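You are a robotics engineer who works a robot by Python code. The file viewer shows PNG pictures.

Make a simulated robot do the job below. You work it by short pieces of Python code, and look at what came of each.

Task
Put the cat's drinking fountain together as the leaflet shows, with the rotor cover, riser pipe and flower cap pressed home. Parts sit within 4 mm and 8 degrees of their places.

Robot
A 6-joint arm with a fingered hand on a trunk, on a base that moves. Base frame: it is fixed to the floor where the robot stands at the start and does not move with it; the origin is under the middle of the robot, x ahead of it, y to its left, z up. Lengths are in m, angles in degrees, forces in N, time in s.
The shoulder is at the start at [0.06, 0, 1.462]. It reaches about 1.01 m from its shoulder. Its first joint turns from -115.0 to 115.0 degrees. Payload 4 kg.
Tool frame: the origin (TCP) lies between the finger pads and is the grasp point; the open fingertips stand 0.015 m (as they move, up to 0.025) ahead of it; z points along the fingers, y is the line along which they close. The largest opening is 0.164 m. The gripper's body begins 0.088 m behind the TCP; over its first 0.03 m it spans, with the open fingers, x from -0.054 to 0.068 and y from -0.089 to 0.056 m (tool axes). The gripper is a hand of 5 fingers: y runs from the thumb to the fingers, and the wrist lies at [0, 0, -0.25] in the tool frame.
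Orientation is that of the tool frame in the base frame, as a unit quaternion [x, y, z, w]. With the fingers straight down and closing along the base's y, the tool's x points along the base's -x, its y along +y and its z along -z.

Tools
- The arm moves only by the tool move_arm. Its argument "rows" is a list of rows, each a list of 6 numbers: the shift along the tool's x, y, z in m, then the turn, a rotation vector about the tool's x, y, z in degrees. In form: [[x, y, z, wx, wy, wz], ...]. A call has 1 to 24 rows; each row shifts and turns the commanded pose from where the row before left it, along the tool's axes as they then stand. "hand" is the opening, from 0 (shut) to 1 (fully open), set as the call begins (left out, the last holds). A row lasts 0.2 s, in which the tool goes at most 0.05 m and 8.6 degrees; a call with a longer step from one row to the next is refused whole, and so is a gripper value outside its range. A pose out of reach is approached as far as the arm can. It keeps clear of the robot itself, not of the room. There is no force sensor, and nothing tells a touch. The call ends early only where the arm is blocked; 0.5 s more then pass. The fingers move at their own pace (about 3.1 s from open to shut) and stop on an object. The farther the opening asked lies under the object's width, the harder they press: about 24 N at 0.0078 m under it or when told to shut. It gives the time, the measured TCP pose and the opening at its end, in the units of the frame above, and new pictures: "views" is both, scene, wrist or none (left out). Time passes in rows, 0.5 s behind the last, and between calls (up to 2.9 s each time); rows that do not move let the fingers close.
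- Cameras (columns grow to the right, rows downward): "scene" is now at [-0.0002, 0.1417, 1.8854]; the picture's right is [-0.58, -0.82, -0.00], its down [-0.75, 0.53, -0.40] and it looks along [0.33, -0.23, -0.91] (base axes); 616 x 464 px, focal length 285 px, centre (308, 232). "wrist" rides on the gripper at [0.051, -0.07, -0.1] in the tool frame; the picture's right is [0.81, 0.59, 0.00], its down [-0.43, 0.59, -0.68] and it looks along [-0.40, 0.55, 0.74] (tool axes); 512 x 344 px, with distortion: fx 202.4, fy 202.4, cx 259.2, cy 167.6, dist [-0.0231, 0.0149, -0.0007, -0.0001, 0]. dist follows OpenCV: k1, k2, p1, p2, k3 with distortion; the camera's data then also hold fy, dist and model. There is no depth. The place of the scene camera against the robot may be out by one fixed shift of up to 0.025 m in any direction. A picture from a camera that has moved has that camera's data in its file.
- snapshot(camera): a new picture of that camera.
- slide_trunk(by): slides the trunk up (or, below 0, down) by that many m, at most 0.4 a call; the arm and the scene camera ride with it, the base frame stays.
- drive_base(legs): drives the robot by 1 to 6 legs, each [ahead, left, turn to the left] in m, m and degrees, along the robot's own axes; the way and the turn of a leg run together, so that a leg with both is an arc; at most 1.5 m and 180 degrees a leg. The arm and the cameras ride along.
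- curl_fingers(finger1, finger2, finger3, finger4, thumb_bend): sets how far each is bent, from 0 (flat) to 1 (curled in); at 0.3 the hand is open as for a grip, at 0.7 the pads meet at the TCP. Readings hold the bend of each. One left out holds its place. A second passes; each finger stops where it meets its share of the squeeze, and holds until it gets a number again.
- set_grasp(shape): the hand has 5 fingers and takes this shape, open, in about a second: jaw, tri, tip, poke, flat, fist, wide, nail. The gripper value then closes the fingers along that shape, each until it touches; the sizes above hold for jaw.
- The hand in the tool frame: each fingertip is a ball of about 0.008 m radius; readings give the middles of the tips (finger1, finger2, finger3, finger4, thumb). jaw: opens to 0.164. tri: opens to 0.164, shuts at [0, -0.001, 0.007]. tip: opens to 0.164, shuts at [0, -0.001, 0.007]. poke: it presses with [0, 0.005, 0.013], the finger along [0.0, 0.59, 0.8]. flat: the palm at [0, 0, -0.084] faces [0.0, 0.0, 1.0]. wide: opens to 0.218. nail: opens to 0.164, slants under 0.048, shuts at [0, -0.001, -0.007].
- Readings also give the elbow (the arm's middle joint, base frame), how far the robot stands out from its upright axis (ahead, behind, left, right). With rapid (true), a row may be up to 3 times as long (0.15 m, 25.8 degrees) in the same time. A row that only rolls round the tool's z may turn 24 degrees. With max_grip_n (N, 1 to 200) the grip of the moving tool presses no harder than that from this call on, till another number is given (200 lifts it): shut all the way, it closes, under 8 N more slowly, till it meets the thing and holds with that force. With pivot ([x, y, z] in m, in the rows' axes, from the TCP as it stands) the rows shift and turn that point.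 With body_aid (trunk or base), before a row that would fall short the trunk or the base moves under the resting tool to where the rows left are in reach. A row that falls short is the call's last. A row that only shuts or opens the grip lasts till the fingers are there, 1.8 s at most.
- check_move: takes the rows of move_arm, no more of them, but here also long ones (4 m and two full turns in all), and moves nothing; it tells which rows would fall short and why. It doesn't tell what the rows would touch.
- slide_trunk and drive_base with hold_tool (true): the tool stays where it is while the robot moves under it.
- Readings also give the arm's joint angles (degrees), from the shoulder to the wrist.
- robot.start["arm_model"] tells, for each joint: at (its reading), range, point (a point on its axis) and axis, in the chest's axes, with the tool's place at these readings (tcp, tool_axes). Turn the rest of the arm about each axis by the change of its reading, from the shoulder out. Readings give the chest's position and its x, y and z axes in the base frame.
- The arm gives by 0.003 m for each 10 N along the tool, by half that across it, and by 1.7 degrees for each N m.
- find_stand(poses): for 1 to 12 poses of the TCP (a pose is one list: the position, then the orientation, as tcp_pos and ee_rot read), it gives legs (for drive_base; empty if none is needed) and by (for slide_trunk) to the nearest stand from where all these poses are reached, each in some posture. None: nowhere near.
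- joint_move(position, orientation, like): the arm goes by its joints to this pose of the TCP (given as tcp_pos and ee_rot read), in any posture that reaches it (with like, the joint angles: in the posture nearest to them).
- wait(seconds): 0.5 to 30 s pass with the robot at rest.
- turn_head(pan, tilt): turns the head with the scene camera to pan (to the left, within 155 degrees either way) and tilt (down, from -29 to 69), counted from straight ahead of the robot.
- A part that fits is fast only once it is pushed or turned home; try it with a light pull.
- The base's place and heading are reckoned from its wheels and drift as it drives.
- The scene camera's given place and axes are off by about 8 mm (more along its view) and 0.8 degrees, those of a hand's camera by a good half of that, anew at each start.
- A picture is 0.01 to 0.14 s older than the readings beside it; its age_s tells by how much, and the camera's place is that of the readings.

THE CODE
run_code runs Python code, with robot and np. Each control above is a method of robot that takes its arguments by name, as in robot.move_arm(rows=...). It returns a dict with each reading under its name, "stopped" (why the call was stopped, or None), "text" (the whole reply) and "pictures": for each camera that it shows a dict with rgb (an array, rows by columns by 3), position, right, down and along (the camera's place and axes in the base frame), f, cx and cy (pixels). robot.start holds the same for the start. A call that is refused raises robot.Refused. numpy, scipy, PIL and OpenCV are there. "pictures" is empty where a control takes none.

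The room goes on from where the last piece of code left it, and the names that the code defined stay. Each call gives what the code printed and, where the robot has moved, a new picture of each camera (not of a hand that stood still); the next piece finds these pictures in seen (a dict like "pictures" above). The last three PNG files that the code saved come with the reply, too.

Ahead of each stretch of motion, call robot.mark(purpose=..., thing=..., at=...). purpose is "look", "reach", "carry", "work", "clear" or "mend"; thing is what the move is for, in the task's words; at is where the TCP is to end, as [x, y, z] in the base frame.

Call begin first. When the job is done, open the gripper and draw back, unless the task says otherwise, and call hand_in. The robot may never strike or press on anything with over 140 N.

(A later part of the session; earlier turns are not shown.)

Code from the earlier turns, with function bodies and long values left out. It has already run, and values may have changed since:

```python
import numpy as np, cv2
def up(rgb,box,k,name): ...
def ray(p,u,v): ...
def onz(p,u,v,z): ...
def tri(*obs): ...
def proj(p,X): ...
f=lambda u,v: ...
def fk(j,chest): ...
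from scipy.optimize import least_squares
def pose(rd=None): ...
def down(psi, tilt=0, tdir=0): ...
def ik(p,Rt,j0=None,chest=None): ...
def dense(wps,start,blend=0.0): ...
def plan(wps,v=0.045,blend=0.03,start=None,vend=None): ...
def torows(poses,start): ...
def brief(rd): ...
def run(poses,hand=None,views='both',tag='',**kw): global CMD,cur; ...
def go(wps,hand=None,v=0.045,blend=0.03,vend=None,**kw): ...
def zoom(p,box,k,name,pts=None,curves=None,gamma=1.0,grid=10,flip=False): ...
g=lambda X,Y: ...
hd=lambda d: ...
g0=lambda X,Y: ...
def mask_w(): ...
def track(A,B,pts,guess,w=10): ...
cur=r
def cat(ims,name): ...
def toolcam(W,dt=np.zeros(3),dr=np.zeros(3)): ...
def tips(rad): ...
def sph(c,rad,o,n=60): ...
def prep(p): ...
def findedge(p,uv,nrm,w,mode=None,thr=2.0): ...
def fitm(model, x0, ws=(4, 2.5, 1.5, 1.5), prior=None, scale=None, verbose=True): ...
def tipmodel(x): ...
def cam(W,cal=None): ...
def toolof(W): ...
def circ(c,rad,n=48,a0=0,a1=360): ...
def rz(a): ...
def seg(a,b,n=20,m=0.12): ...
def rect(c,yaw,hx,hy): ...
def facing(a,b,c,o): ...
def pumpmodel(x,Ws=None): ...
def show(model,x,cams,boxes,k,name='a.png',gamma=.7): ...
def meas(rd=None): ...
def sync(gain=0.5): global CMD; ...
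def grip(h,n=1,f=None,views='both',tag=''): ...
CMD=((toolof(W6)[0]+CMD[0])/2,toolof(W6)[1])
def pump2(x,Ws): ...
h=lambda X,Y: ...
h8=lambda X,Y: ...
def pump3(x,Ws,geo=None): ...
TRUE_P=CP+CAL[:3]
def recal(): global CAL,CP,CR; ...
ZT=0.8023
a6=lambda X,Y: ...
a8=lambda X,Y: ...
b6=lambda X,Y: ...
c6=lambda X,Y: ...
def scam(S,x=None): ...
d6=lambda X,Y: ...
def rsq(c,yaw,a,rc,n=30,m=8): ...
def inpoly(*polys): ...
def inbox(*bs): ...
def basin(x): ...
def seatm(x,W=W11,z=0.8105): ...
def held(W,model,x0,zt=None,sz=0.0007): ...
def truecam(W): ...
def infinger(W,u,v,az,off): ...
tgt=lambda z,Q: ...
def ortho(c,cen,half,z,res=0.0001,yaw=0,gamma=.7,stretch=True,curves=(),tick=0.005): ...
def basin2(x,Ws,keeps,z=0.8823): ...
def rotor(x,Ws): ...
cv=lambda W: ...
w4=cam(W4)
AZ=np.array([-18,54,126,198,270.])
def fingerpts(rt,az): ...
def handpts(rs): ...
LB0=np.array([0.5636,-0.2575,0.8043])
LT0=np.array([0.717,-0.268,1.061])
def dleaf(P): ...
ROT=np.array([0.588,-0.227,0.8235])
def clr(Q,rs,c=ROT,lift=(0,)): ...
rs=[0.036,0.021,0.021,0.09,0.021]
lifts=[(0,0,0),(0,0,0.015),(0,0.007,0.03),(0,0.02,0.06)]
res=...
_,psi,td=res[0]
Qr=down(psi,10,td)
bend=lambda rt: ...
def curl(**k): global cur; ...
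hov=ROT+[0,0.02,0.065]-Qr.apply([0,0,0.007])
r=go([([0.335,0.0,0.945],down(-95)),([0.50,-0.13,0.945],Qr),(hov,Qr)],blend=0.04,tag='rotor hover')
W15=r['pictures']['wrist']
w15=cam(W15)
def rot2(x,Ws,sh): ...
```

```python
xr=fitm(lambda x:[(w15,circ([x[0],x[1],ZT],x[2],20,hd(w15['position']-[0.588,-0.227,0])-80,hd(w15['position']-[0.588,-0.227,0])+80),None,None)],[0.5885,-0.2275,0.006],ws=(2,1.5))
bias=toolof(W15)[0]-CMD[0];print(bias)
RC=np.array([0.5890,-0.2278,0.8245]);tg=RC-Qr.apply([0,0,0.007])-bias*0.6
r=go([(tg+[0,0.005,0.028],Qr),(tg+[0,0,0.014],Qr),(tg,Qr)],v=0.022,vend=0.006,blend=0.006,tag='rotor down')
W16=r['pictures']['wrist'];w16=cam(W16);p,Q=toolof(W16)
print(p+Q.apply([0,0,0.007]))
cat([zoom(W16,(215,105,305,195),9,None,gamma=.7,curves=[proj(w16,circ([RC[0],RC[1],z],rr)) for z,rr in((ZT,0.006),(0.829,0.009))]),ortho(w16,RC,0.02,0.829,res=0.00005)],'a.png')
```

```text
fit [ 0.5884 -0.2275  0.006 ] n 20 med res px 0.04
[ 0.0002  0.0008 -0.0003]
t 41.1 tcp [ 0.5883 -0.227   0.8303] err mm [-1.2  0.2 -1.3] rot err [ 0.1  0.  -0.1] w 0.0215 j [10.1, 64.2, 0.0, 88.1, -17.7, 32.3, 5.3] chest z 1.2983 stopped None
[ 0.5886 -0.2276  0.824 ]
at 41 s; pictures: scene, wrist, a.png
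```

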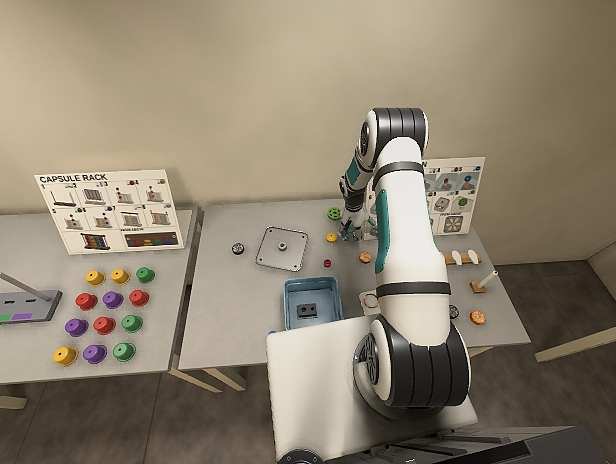

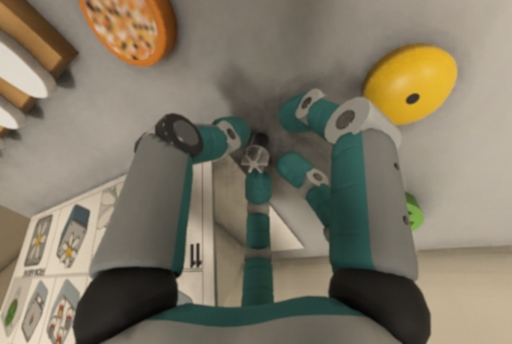

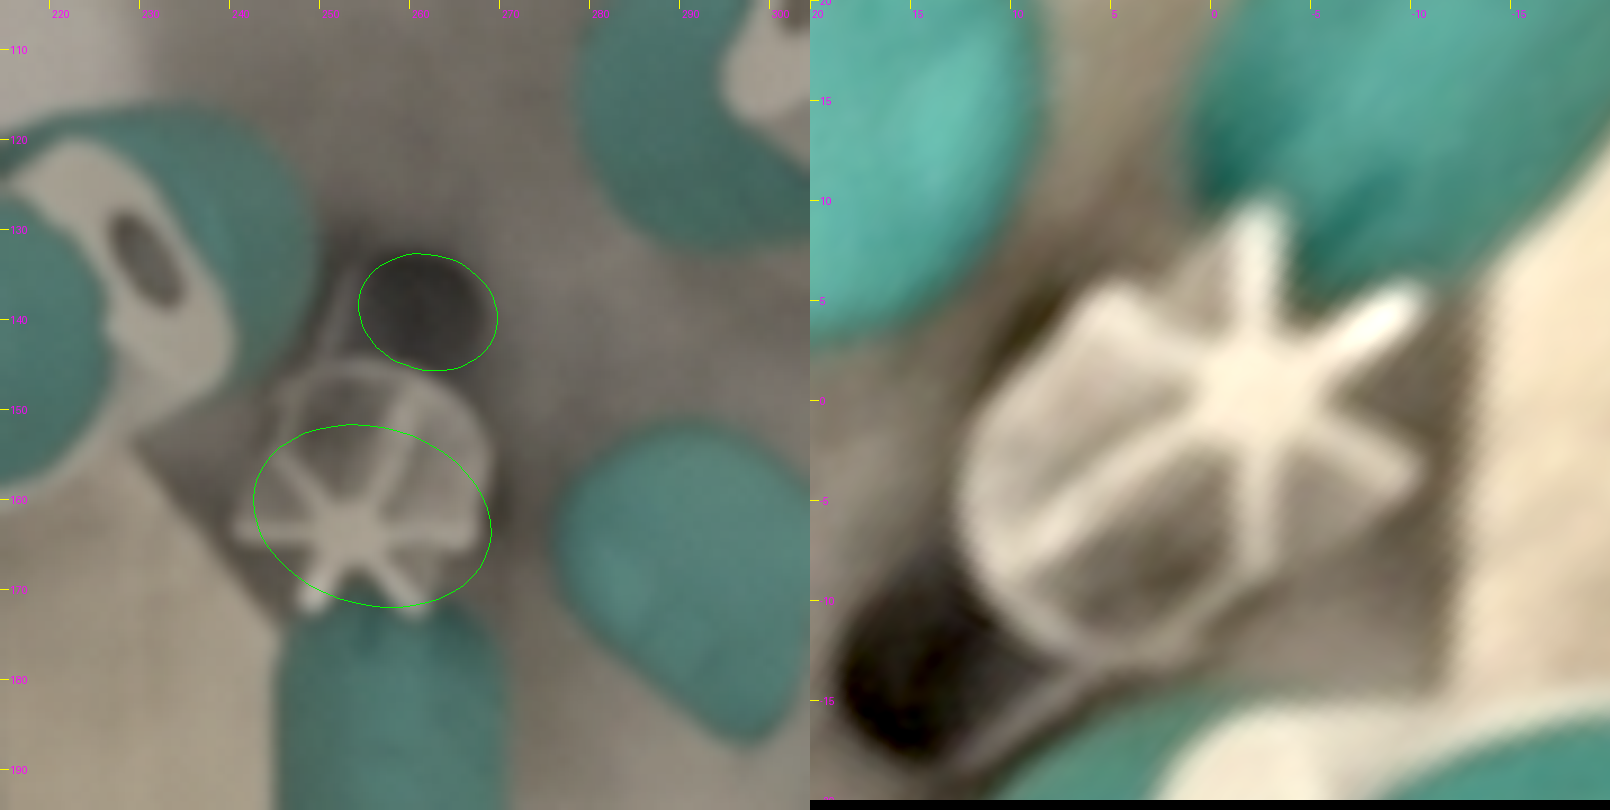

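```python
curl(finger2=0.7,finger3=0.7,thumb_bend=0.7)
W17=robot.snapshot(camera='wrist')['pictures']['wrist'];print(cur['fingertips'])
cat([zoom(W16,(215,105,305,195),9,None,gamma=.7),zoom(W17,(215,105,305,195),9,None,gamma=.7)],'a.png')
```

```text
t 42.4 bend [0.56, 0.64, 0.61, 0.3, 0.7] tips r [36.6 16.8 22.4 89.4  6.7] z [ 7.2 10.  12.4  6.4  6.8]
[[0.0347, -0.0116, 0.0072], [0.0107, 0.013, 0.01], [-0.0135, 0.0179, 0.0124], [-0.0849, -0.028, 0.0064], [-0.0001, -0.0067, 0.0068]]
at 42 s; pictures: scene, wrist, a.png
```

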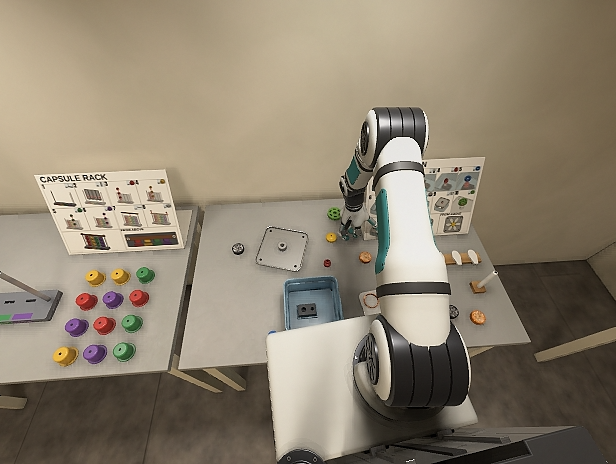

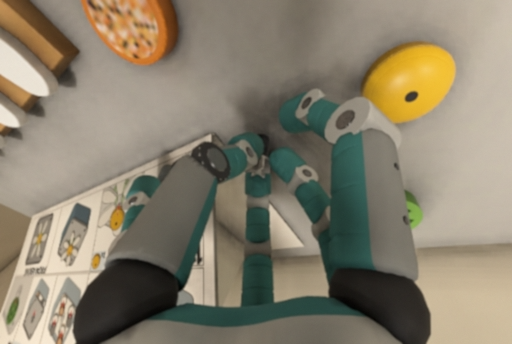

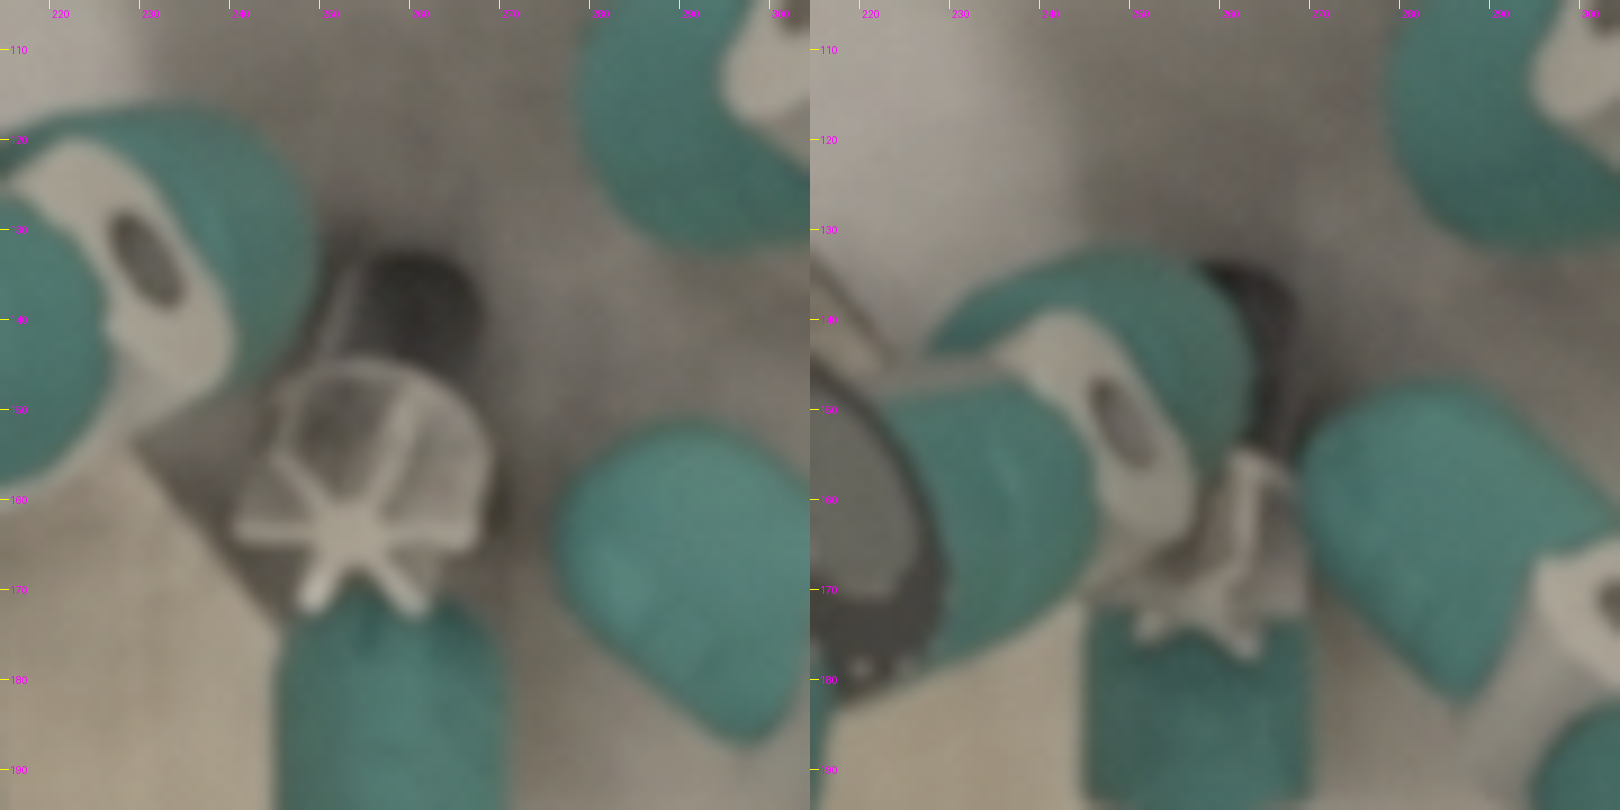

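```python
robot.mark(purpose="mend",thing="rotor",at=[float(x) for x in CMD[0]])
curl(finger2=bend(0.0205),finger3=bend(0.0205),thumb_bend=bend(0.0205))
W18=robot.snapshot(camera='wrist')['pictures']['wrist'];print(cur['fingertips'])
cat([zoom(W16,(215,105,305,195),9,None,gamma=.7),zoom(W18,(215,105,305,195),9,None,gamma=.7)],'a.png')
```

```text
t 43.7 bend [0.56, 0.61, 0.58, 0.3, 0.63] tips r [36.6 24.1 27.4 89.4 22.1] z [ 7.2  8.7 12.9  6.4  7. ]
[[0.0347, -0.0116, 0.0072], [0.0143, 0.0194, 0.0087], [-0.0155, 0.0226, 0.0129], [-0.0849, -0.028, 0.0064], [0.0004, -0.0221, 0.007]]
at 44 s; pictures: scene, wrist, a.png
```

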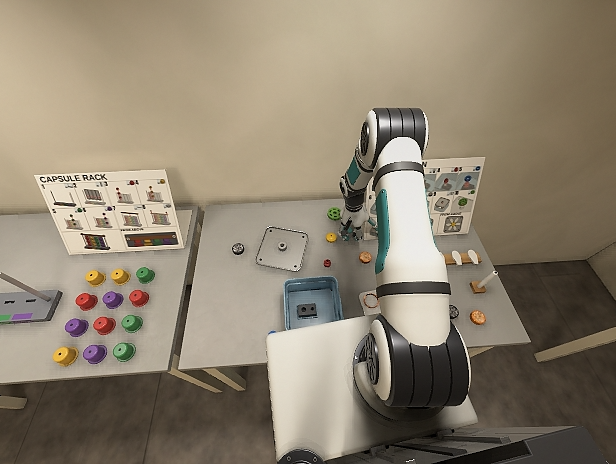

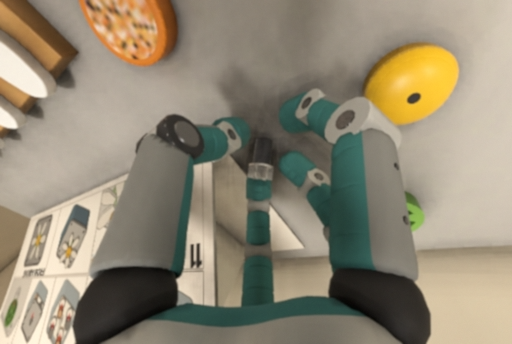

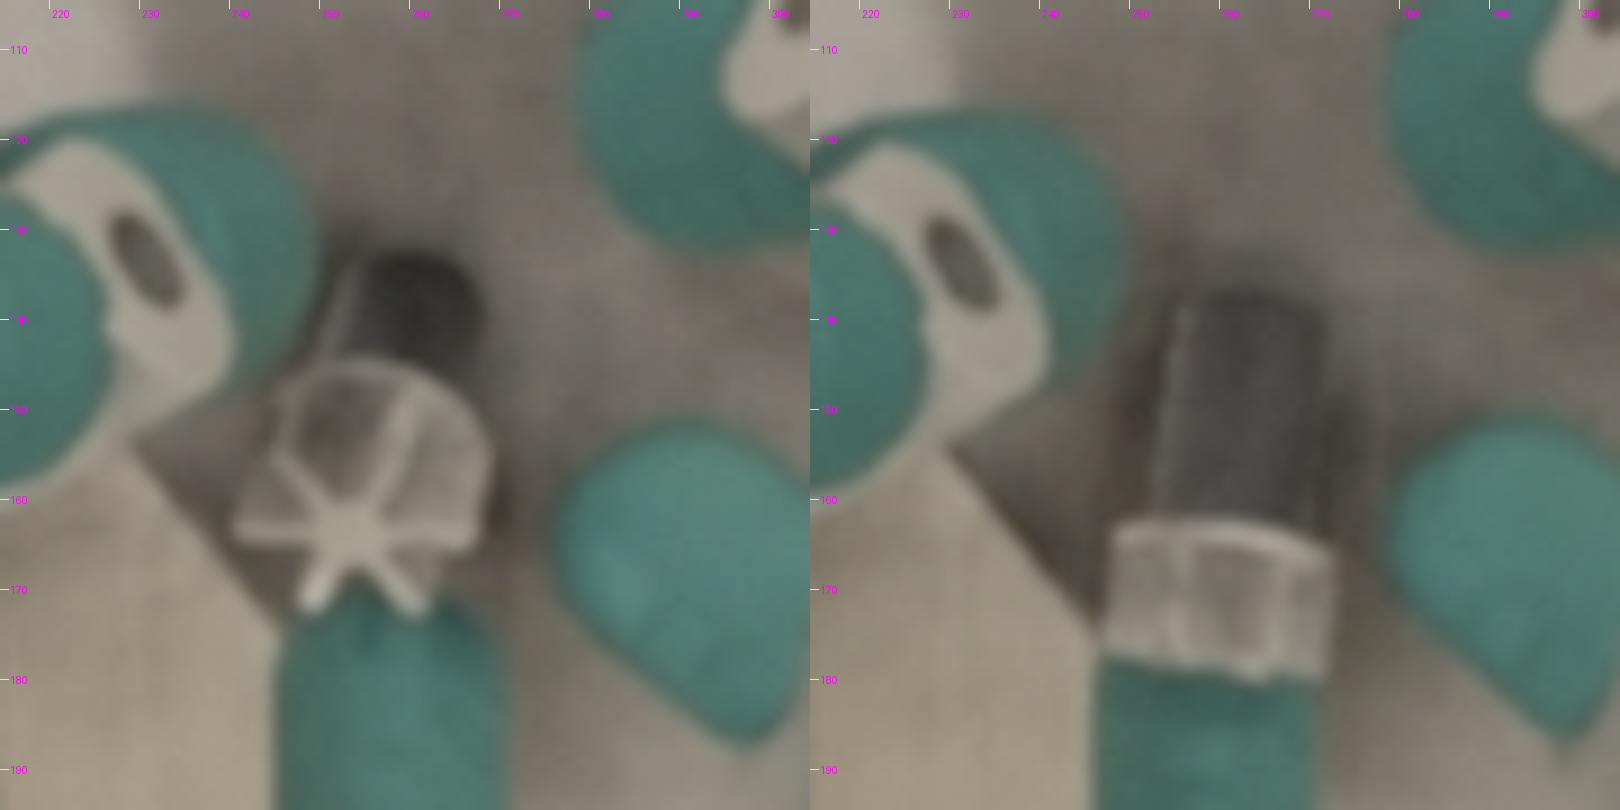

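```python
print(robot.check_move(rows=[[0,0,0,0,0,0]])['text'])
W18=robot.snapshot(camera='wrist')['pictures']['wrist'];w18=cam(W18);p,Q=toolof(W18)
print('tips world',p+Q.apply(cur['fingertips']))
def circ3(c,ax,rad,n=40):
    ax=np.array(ax)/np.linalg.norm(ax);a=np.cross(ax,[0.2,0.9,0.1]);a/=np.linalg.norm(a);b=np.cross(ax,a);t=np.linspace(0,2*np.pi,n)
    return np.array(c)+rad*(np.outer(np.cos(t),a)+np.outer(np.sin(t),b))
def rotorcurves(b,ax,hs=((0,0.006),(0.019,0.006),(0.019,0.0088),(0.0285,0.0088))): return [circ3(b+h*ax,ax,rr) for h,rr in hs]
def lean(th,az): return np.array([np.sin(np.radians(th))*np.cos(np.radians(az)),np.sin(np.radians(th))*np.sin(np.radians(az)),np.cos(np.radians(th))])
print(w18['position'],hd(RC-w18['position']))
ims=[]
for th in(25,35,45):
    def res(x):
        ax=lean(th,x[2]);b=np.array([x[0],x[1],ZT+0.006*np.sin(np.radians(th))])
        u0=proj(w18,circ3(b,ax,0.006));u1=proj(w18,circ3(b+0.0285*ax,ax,0.0088))
        return [u0[:,1].min()-136.3,u0[:,0].mean()-263.0,u1[:,0].mean()-259.2]
    o=least_squares(res,[0.589,-0.228,-40],x_scale=[.001,.001,1]);x=o.x;ax=lean(th,x[2]);b=np.array([x[0],x[1],ZT+0.006*np.sin(np.radians(th))]);print(th,x,'top',b+0.0285*ax)
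    ims.append(zoom(W18,(235,120,290,205),10,None,gamma=.7,curves=[proj(w18,C) for C in rotorcurves(b,ax)]+[proj(w18,sph(p+Q.apply(cur['fingertips'][2]),0.008,w18['position']))]))
cat(ims,'a.png')
```

```text
every row is in reach
fingertips at the last pose, as now bent (base frame): [[0.578, -0.193, 0.819], [0.609, -0.214, 0.819], [0.611, -0.244, 0.818], [0.562, -0.311, 0.84], [0.567, -0.227, 0.826]]
tips world [[ 0.5767 -0.1937  0.8189]
 [ 0.6075 -0.2143  0.8178]
 [ 0.6106 -0.2444  0.8179]
 [ 0.5611 -0.3117  0.839 ]
 [ 0.5664 -0.2275  0.8251]]
[ 0.5273 -0.1591  0.9276] -48.044509248867975
25 [  0.5886  -0.2264 -29.1074] top [ 0.5991 -0.2323  0.8307]
35 [  0.5872  -0.2253 -32.368 ] top [ 0.601  -0.234   0.8291]
45 [  0.5859  -0.2242 -34.5635] top [ 0.6025 -0.2356  0.8267]
at 44 s; pictures: scene, wrist, a.png
```

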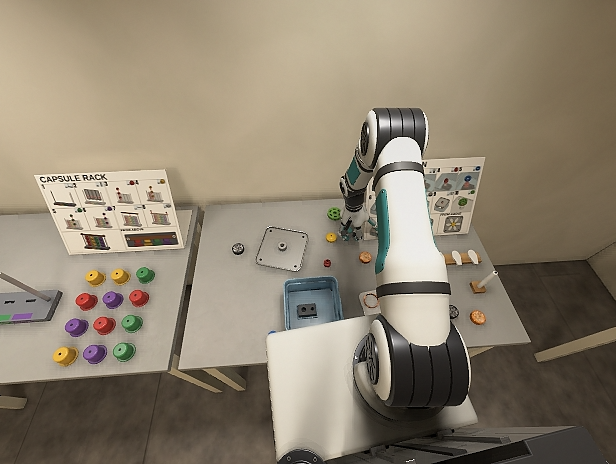

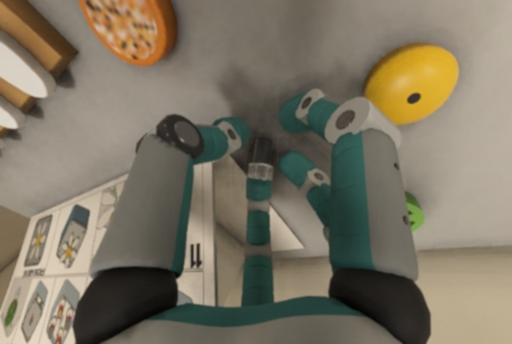

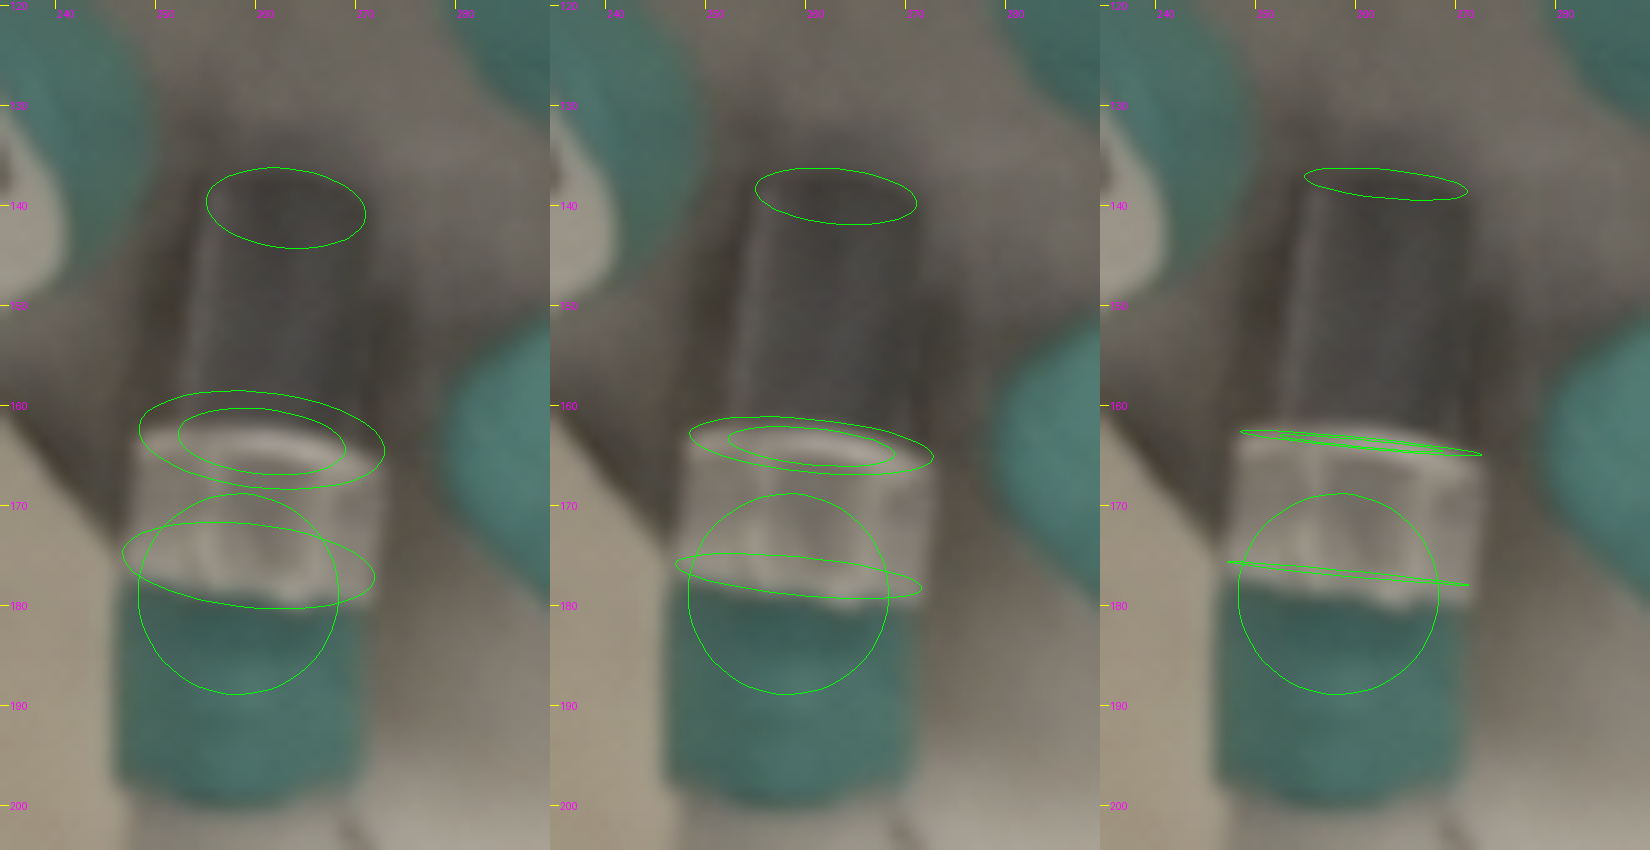

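```python
fd=np.array([np.cos(np.radians(-37)),np.sin(np.radians(-37)),0]);P0=CMD[0].copy();poses=[]
for a in np.radians([2,5,9,13,17,21,25,28,31,33]):
    f_=0.0258*np.cos(a)-0.0157*np.sin(a)-0.0258;z_=0.0258*np.sin(a)+0.0157*np.cos(a)-0.0157
    poses.append((P0+fd*f_+[0,0,z_],Qr))
r=run(poses,views='wrist',tag='rotor righted')
W19=robot.snapshot(camera='wrist')['pictures']['wrist'];print(r['fingertips'])
cat([zoom(W18,(215,105,305,195),9,None,gamma=.7),zoom(W19,(215,105,305,195),9,None,gamma=.7)],'a.png')
```

```text
t 45.9 tcp [ 0.5801 -0.2192  0.8422] err mm [ 0.7  0.4 -0.9] rot err [ 0.1  0.  -0.1] w 0.0213 j [9.5, 61.6, 0.0, 91.5, -18.0, 31.5, 6.3] chest z 1.2983 stopped None
[[0.0347, -0.0116, 0.0072], [0.0125, 0.0179, 0.0062], [-0.0155, 0.0226, 0.0129], [-0.0849, -0.028, 0.0064], [0.0004, -0.0221, 0.007]]
at 46 s; pictures: scene, wrist, a.png
```

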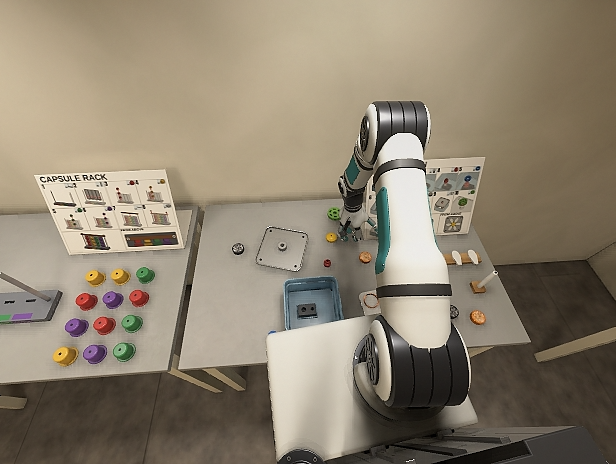

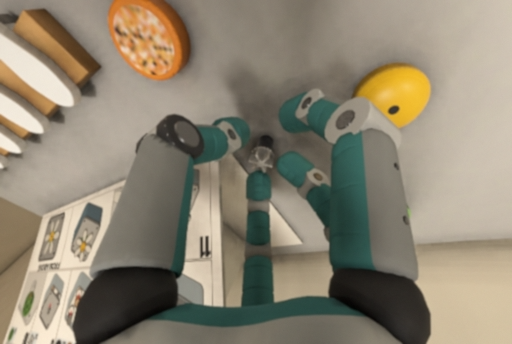

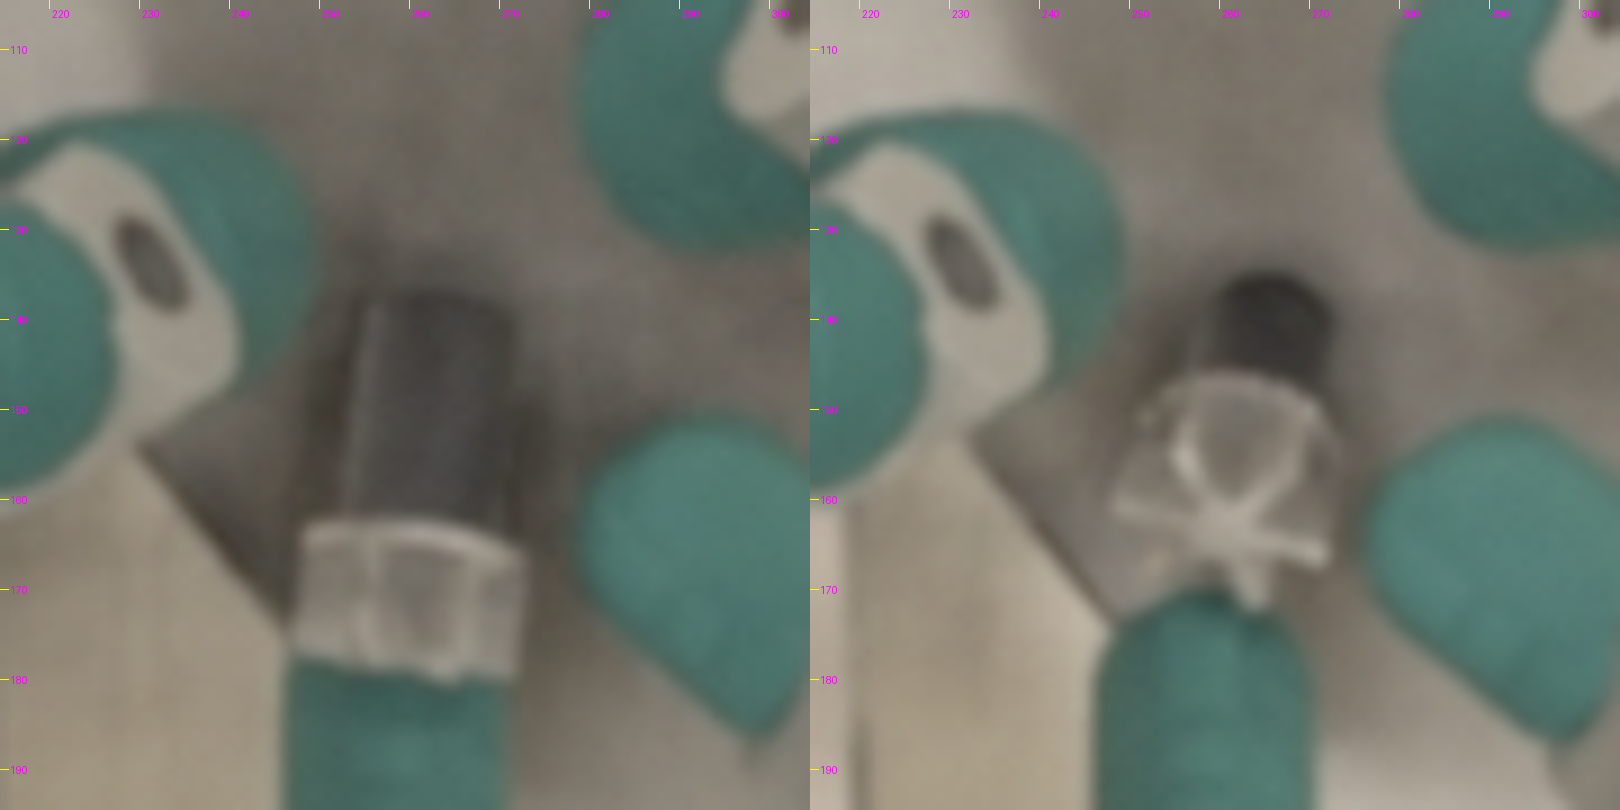

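```python
w19=cam(W19);a=hd(w19['position']-RC)
xr=fitm(lambda x:[(w19,circ([x[0],x[1],ZT],x[2],20,a-80,a+80),None,None)],[*onz(w19,265.5,140.5,ZT)[:2],0.006],ws=(2,1.5))
top=onz(w19,260.2,163.2,0.831);print(top,toolof(W19)[0]-CMD[0])
RC=np.r_[(top[:2]+xr[:2])/2,0.8258];bias=toolof(W19)[0]-CMD[0]
tg=RC-Qr.apply([0,0,0.007])-bias*0.6
print('move',tg-CMD[0],'clear',clr(Qr,rs,RC))
r=go([(tg+[0,0,0.008],Qr),(tg,Qr)],v=0.008,vend=0.004,blend=0.003,views='wrist',tag='rotor down 2',max_grip_n=6)
W20=r['pictures']['wrist'];w20=cam(W20);p,Q=toolof(W20);print(r['fingertips'],p+Q.apply([0,0,0.007]),onz(w20,256,162,0.831))
zoom(W20,(215,105,305,195),9,'a.png',gamma=.7,curves=[proj(w20,circ([*(p+Q.apply([0,0,0.007]))[:2],z],rr)) for z,rr in((ZT,0.006),(0.831,0.009))])
```

```text
fit [ 0.588 -0.225  0.006] n 20 med res px 0.03
[ 0.588  -0.2249  0.831 ] [ 0.0004  0.0004 -0.0003]
move [ 0.009  -0.0046 -0.0102] clear 0.008618324460861169
t 47.1 tcp [ 0.5878 -0.2243  0.8335] err mm [-0.6 -0.2  0.6] rot err [ 0.1  0.  -0.1] w 0.0213 j [9.9, 63.8, 0.0, 88.5, -17.6, 32.2, 5.5] chest z 1.2983 stopped None
[[0.0347, -0.0116, 0.0072], [0.0125, 0.0179, 0.0062], [-0.0155, 0.0226, 0.0129], [-0.0849, -0.028, 0.0064], [0.0004, -0.0221, 0.007]] [ 0.5887 -0.2258  0.8254] [ 0.5887 -0.2253  0.831 ]
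at 47 s; pictures: scene, wrist, a.png
```

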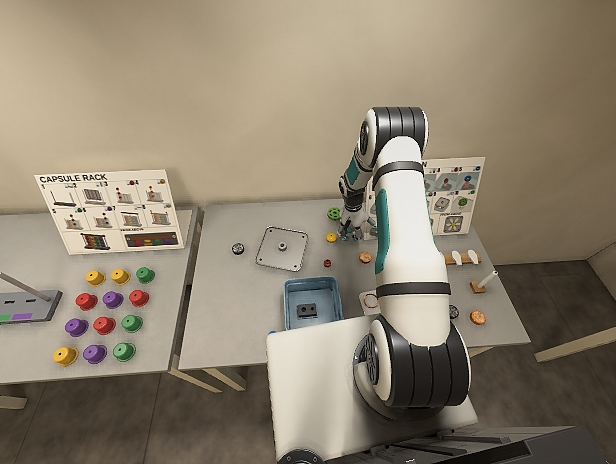

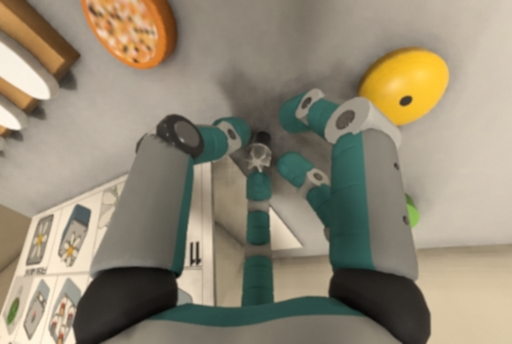

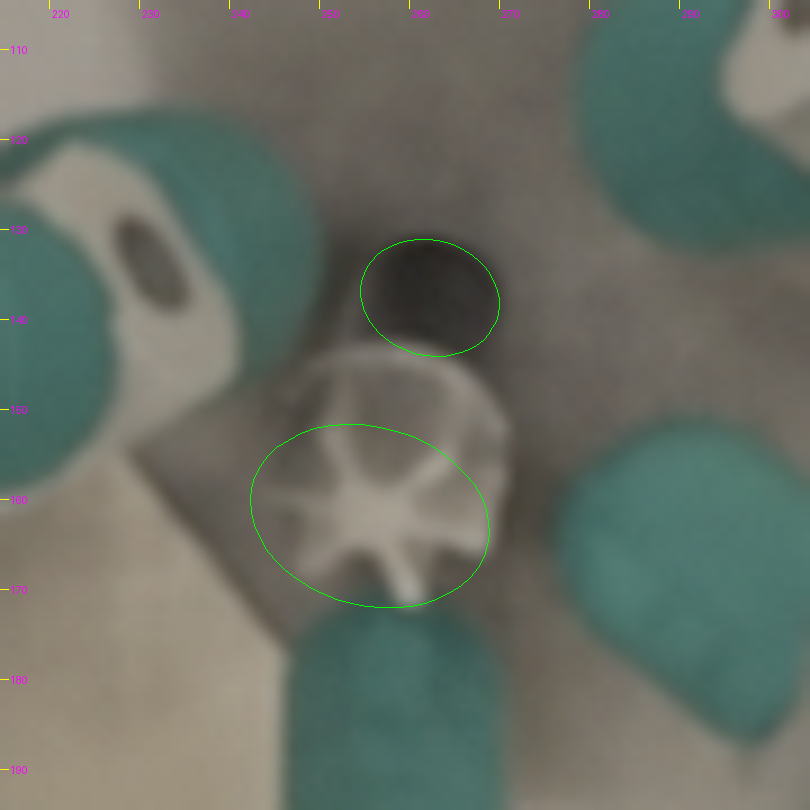

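```python
b_=bend(0.0178);curl(finger2=b_,finger3=b_,thumb_bend=b_)
W21=robot.snapshot(camera='wrist')['pictures']['wrist'];print(cur['fingertips'])
zoom(W21,(215,105,305,195),9,'a.png',gamma=.7)
```

```text
t 48.1 bend [0.56, 0.65, 0.6, 0.3, 0.65] tips r [36.6 19.3 24.2 89.4 17.2] z [ 7.2  6.9 10.9  6.4  7.2]
[[0.0347, -0.0116, 0.0072], [0.0112, 0.0157, 0.0069], [-0.0144, 0.0195, 0.0109], [-0.0849, -0.028, 0.0064], [0.0, -0.0172, 0.0072]]
at 48 s; pictures: scene, wrist, a.png
```

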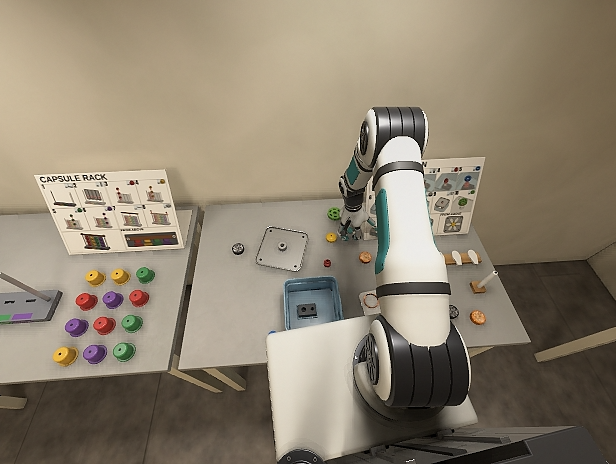

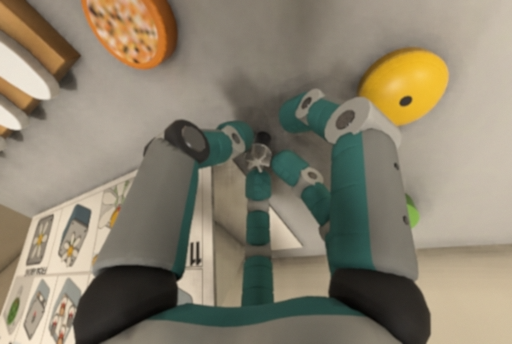

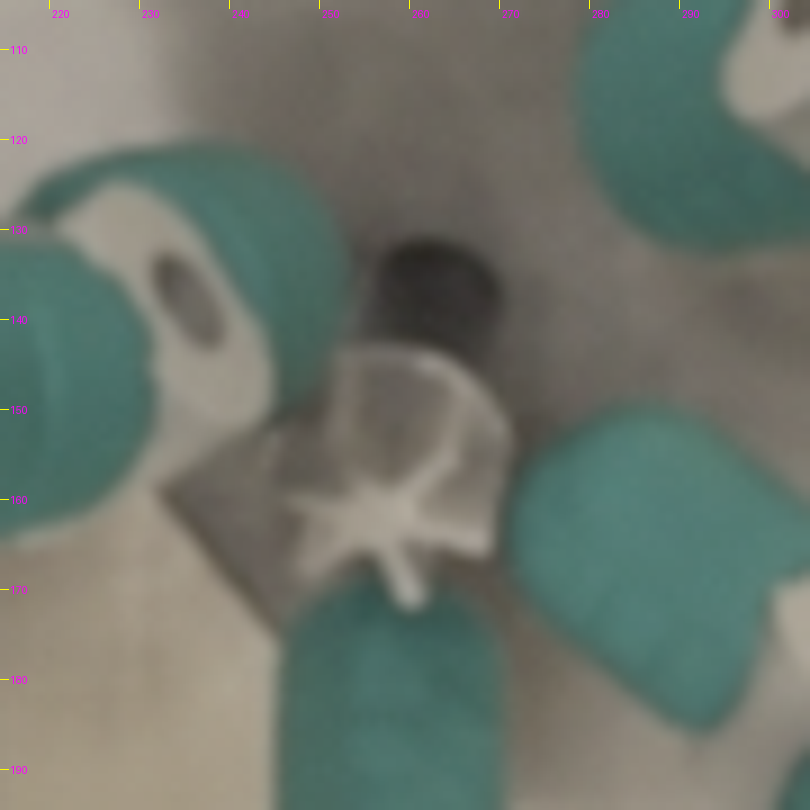

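```python
ims=[]
for W,t in((W16,[-0.0128,0.0184,0.0065]),(W17,[-0.0135,0.0179,0.0124]),(W20,[-0.0155,0.0226,0.0129]),(W21,[-0.0144,0.0195,0.0109])):
    ims.append(zoom(W,(235,155,285,310),7,None,gamma=.6,curves=[proj(truecam(W),sph(np.array(t),0.008,TRUE_P))]))
cat(ims,'a.png')
```

```text
at 48 s; pictures: a.png
```

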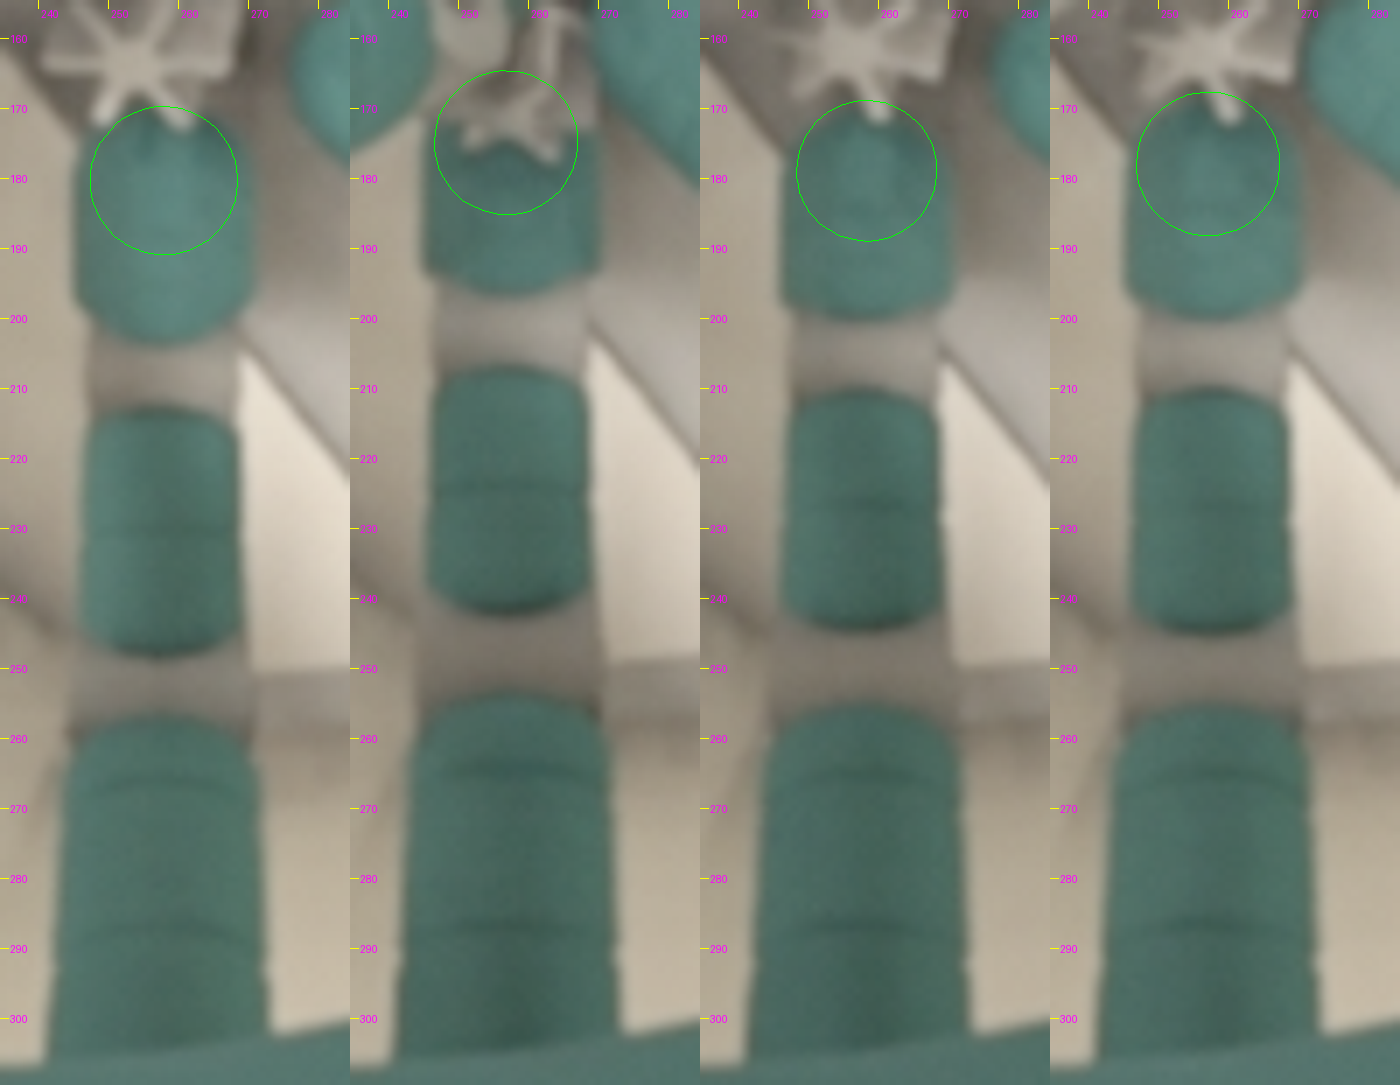

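```python
curl(finger3=0.678)
rr=np.linalg.norm(np.array(cur['fingertips'])[:,:2],axis=1)
n2=b_+(rr[1]-0.0146)/0.205;n3=0.678+(rr[2]-0.0146)/0.205;nt=b_+(rr[4]-0.0142)/0.205;print(n2,n3,nt)
curl(finger2=float(n2),finger3=float(n3),thumb_bend=float(nt))
W22=robot.snapshot(camera='wrist')['pictures']['wrist'];print(cur['fingertips'])
cat([zoom(W21,(215,105,305,195),9,None,gamma=.7),zoom(W22,(215,105,305,195),9,None,gamma=.7)],'a.png')
```

```text
t 49.0 bend [0.56, 0.65, 0.66, 0.3, 0.65] tips r [36.6 19.3 14.9 89.4 17.2] z [7.2 6.9 6.3 6.4 7.2]
0.6750511549811941 0.679370049708247 0.666829268292683
t 50.3 bend [0.56, 0.66, 0.67, 0.3, 0.66] tips r [36.6 15.8 15.1 89.4 15.4] z [7.2 7.3 5.8 6.4 6.2]
[[0.0347, -0.0116, 0.0072], [0.0092, 0.0129, 0.0073], [-0.0091, 0.0121, 0.0058], [-0.0849, -0.028, 0.0064], [0.0, -0.0154, 0.0062]]
at 50 s; pictures: scene, wrist, a.png
```

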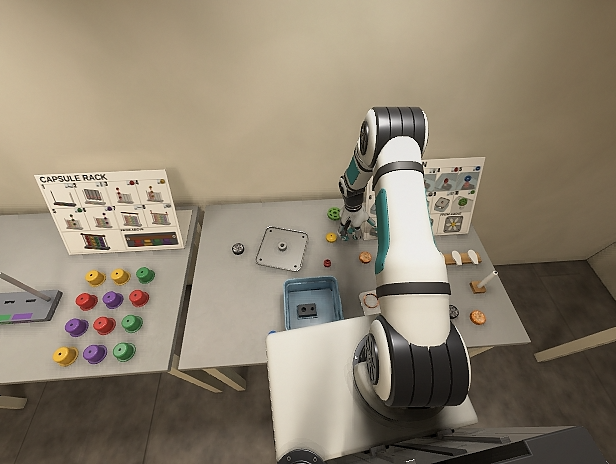

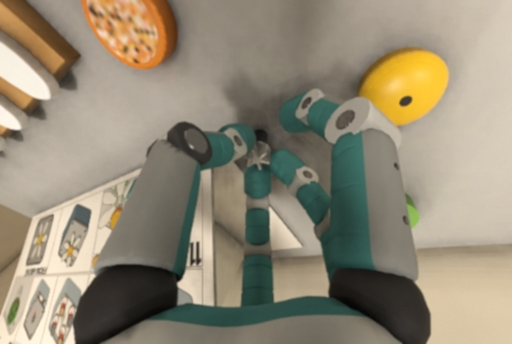

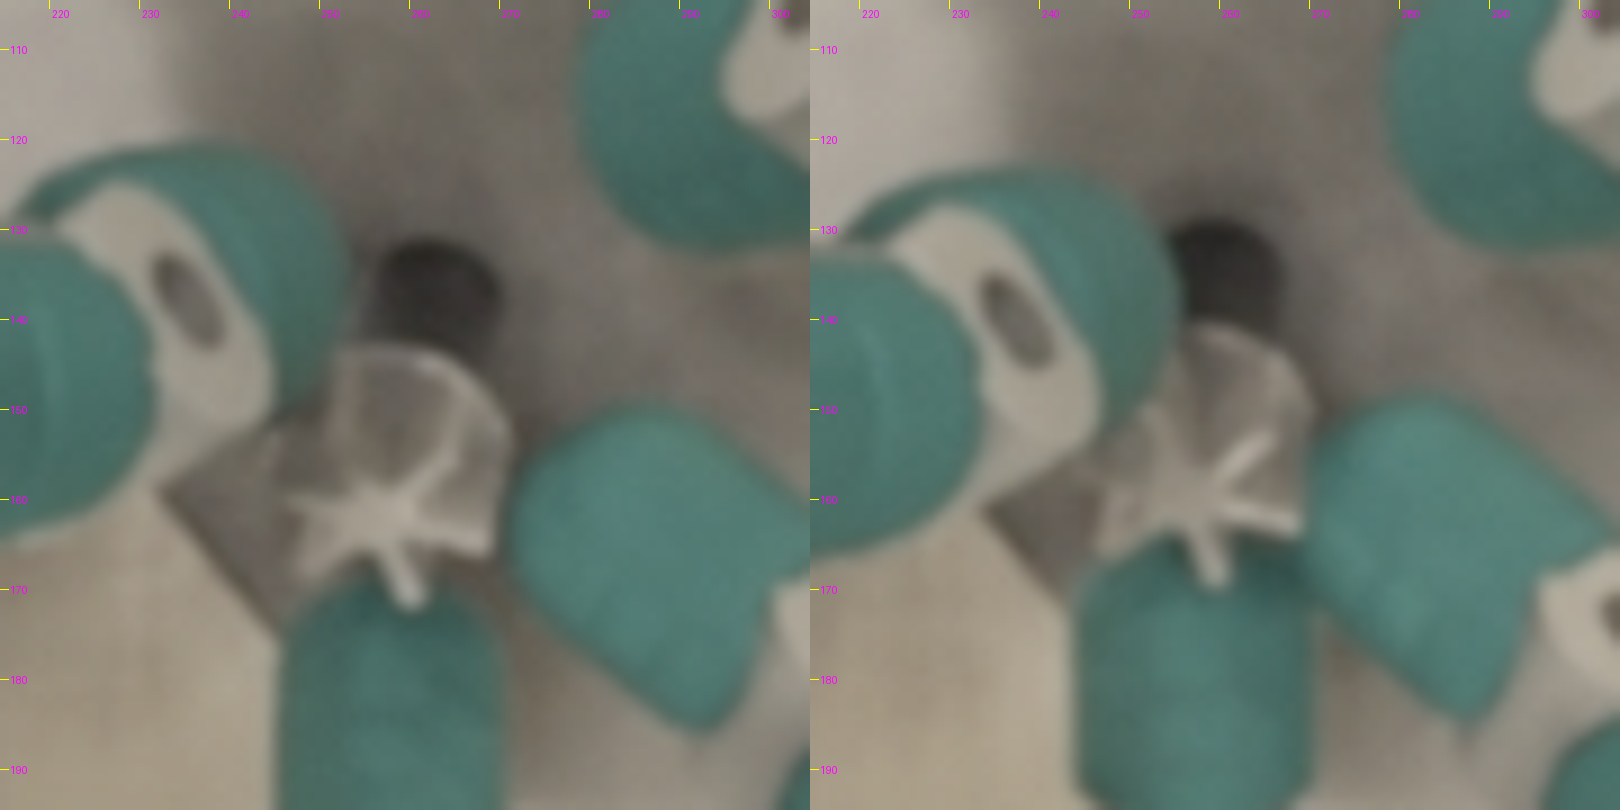

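```python
robot.mark(purpose="carry",thing="rotor",at=[0.3255,0.0237,0.856])
P0=CMD[0].copy()
r=run([(P0+d,Qr) for d in np.array([[0,0,0.004],[0,0.001,0.012],[-0.002,0.006,0.028],[-0.01,0.018,0.05],[-0.022,0.034,0.068]])],views='wrist',tag='rotor lifted')
curl(finger4=bend(0.033))
W23=robot.snapshot(camera='wrist')['pictures']['wrist'];print(cur['fingertips'])
cat([zoom(W22,(225,115,295,185),12,None,gamma=.7),zoom(W23,(225,115,295,185),12,None,gamma=.7)],'a.png')
```

```text
t 51.8 tcp [ 0.5664 -0.1891  0.901 ] err mm [0.  1.  0.1] rot err [-0.  -0.1 -0.1] w 0.0203 j [6.6, 52.3, 0.0, 99.4, -16.9, 33.3, 8.0] chest z 1.2983 stopped None
t 53.0 bend [0.56, 0.67, 0.67, 0.37, 0.66] tips r [36.6 14.3 15.1 75.3 17.2] z [7.2 6.9 5.8 9.9 7.4]
[[0.0347, -0.0116, 0.0072], [0.009, 0.0111, 0.0069], [-0.0091, 0.0121, 0.0058], [-0.0718, -0.0228, 0.0099], [-0.0003, -0.0172, 0.0074]]
at 53 s; pictures: scene, wrist, a.png
```

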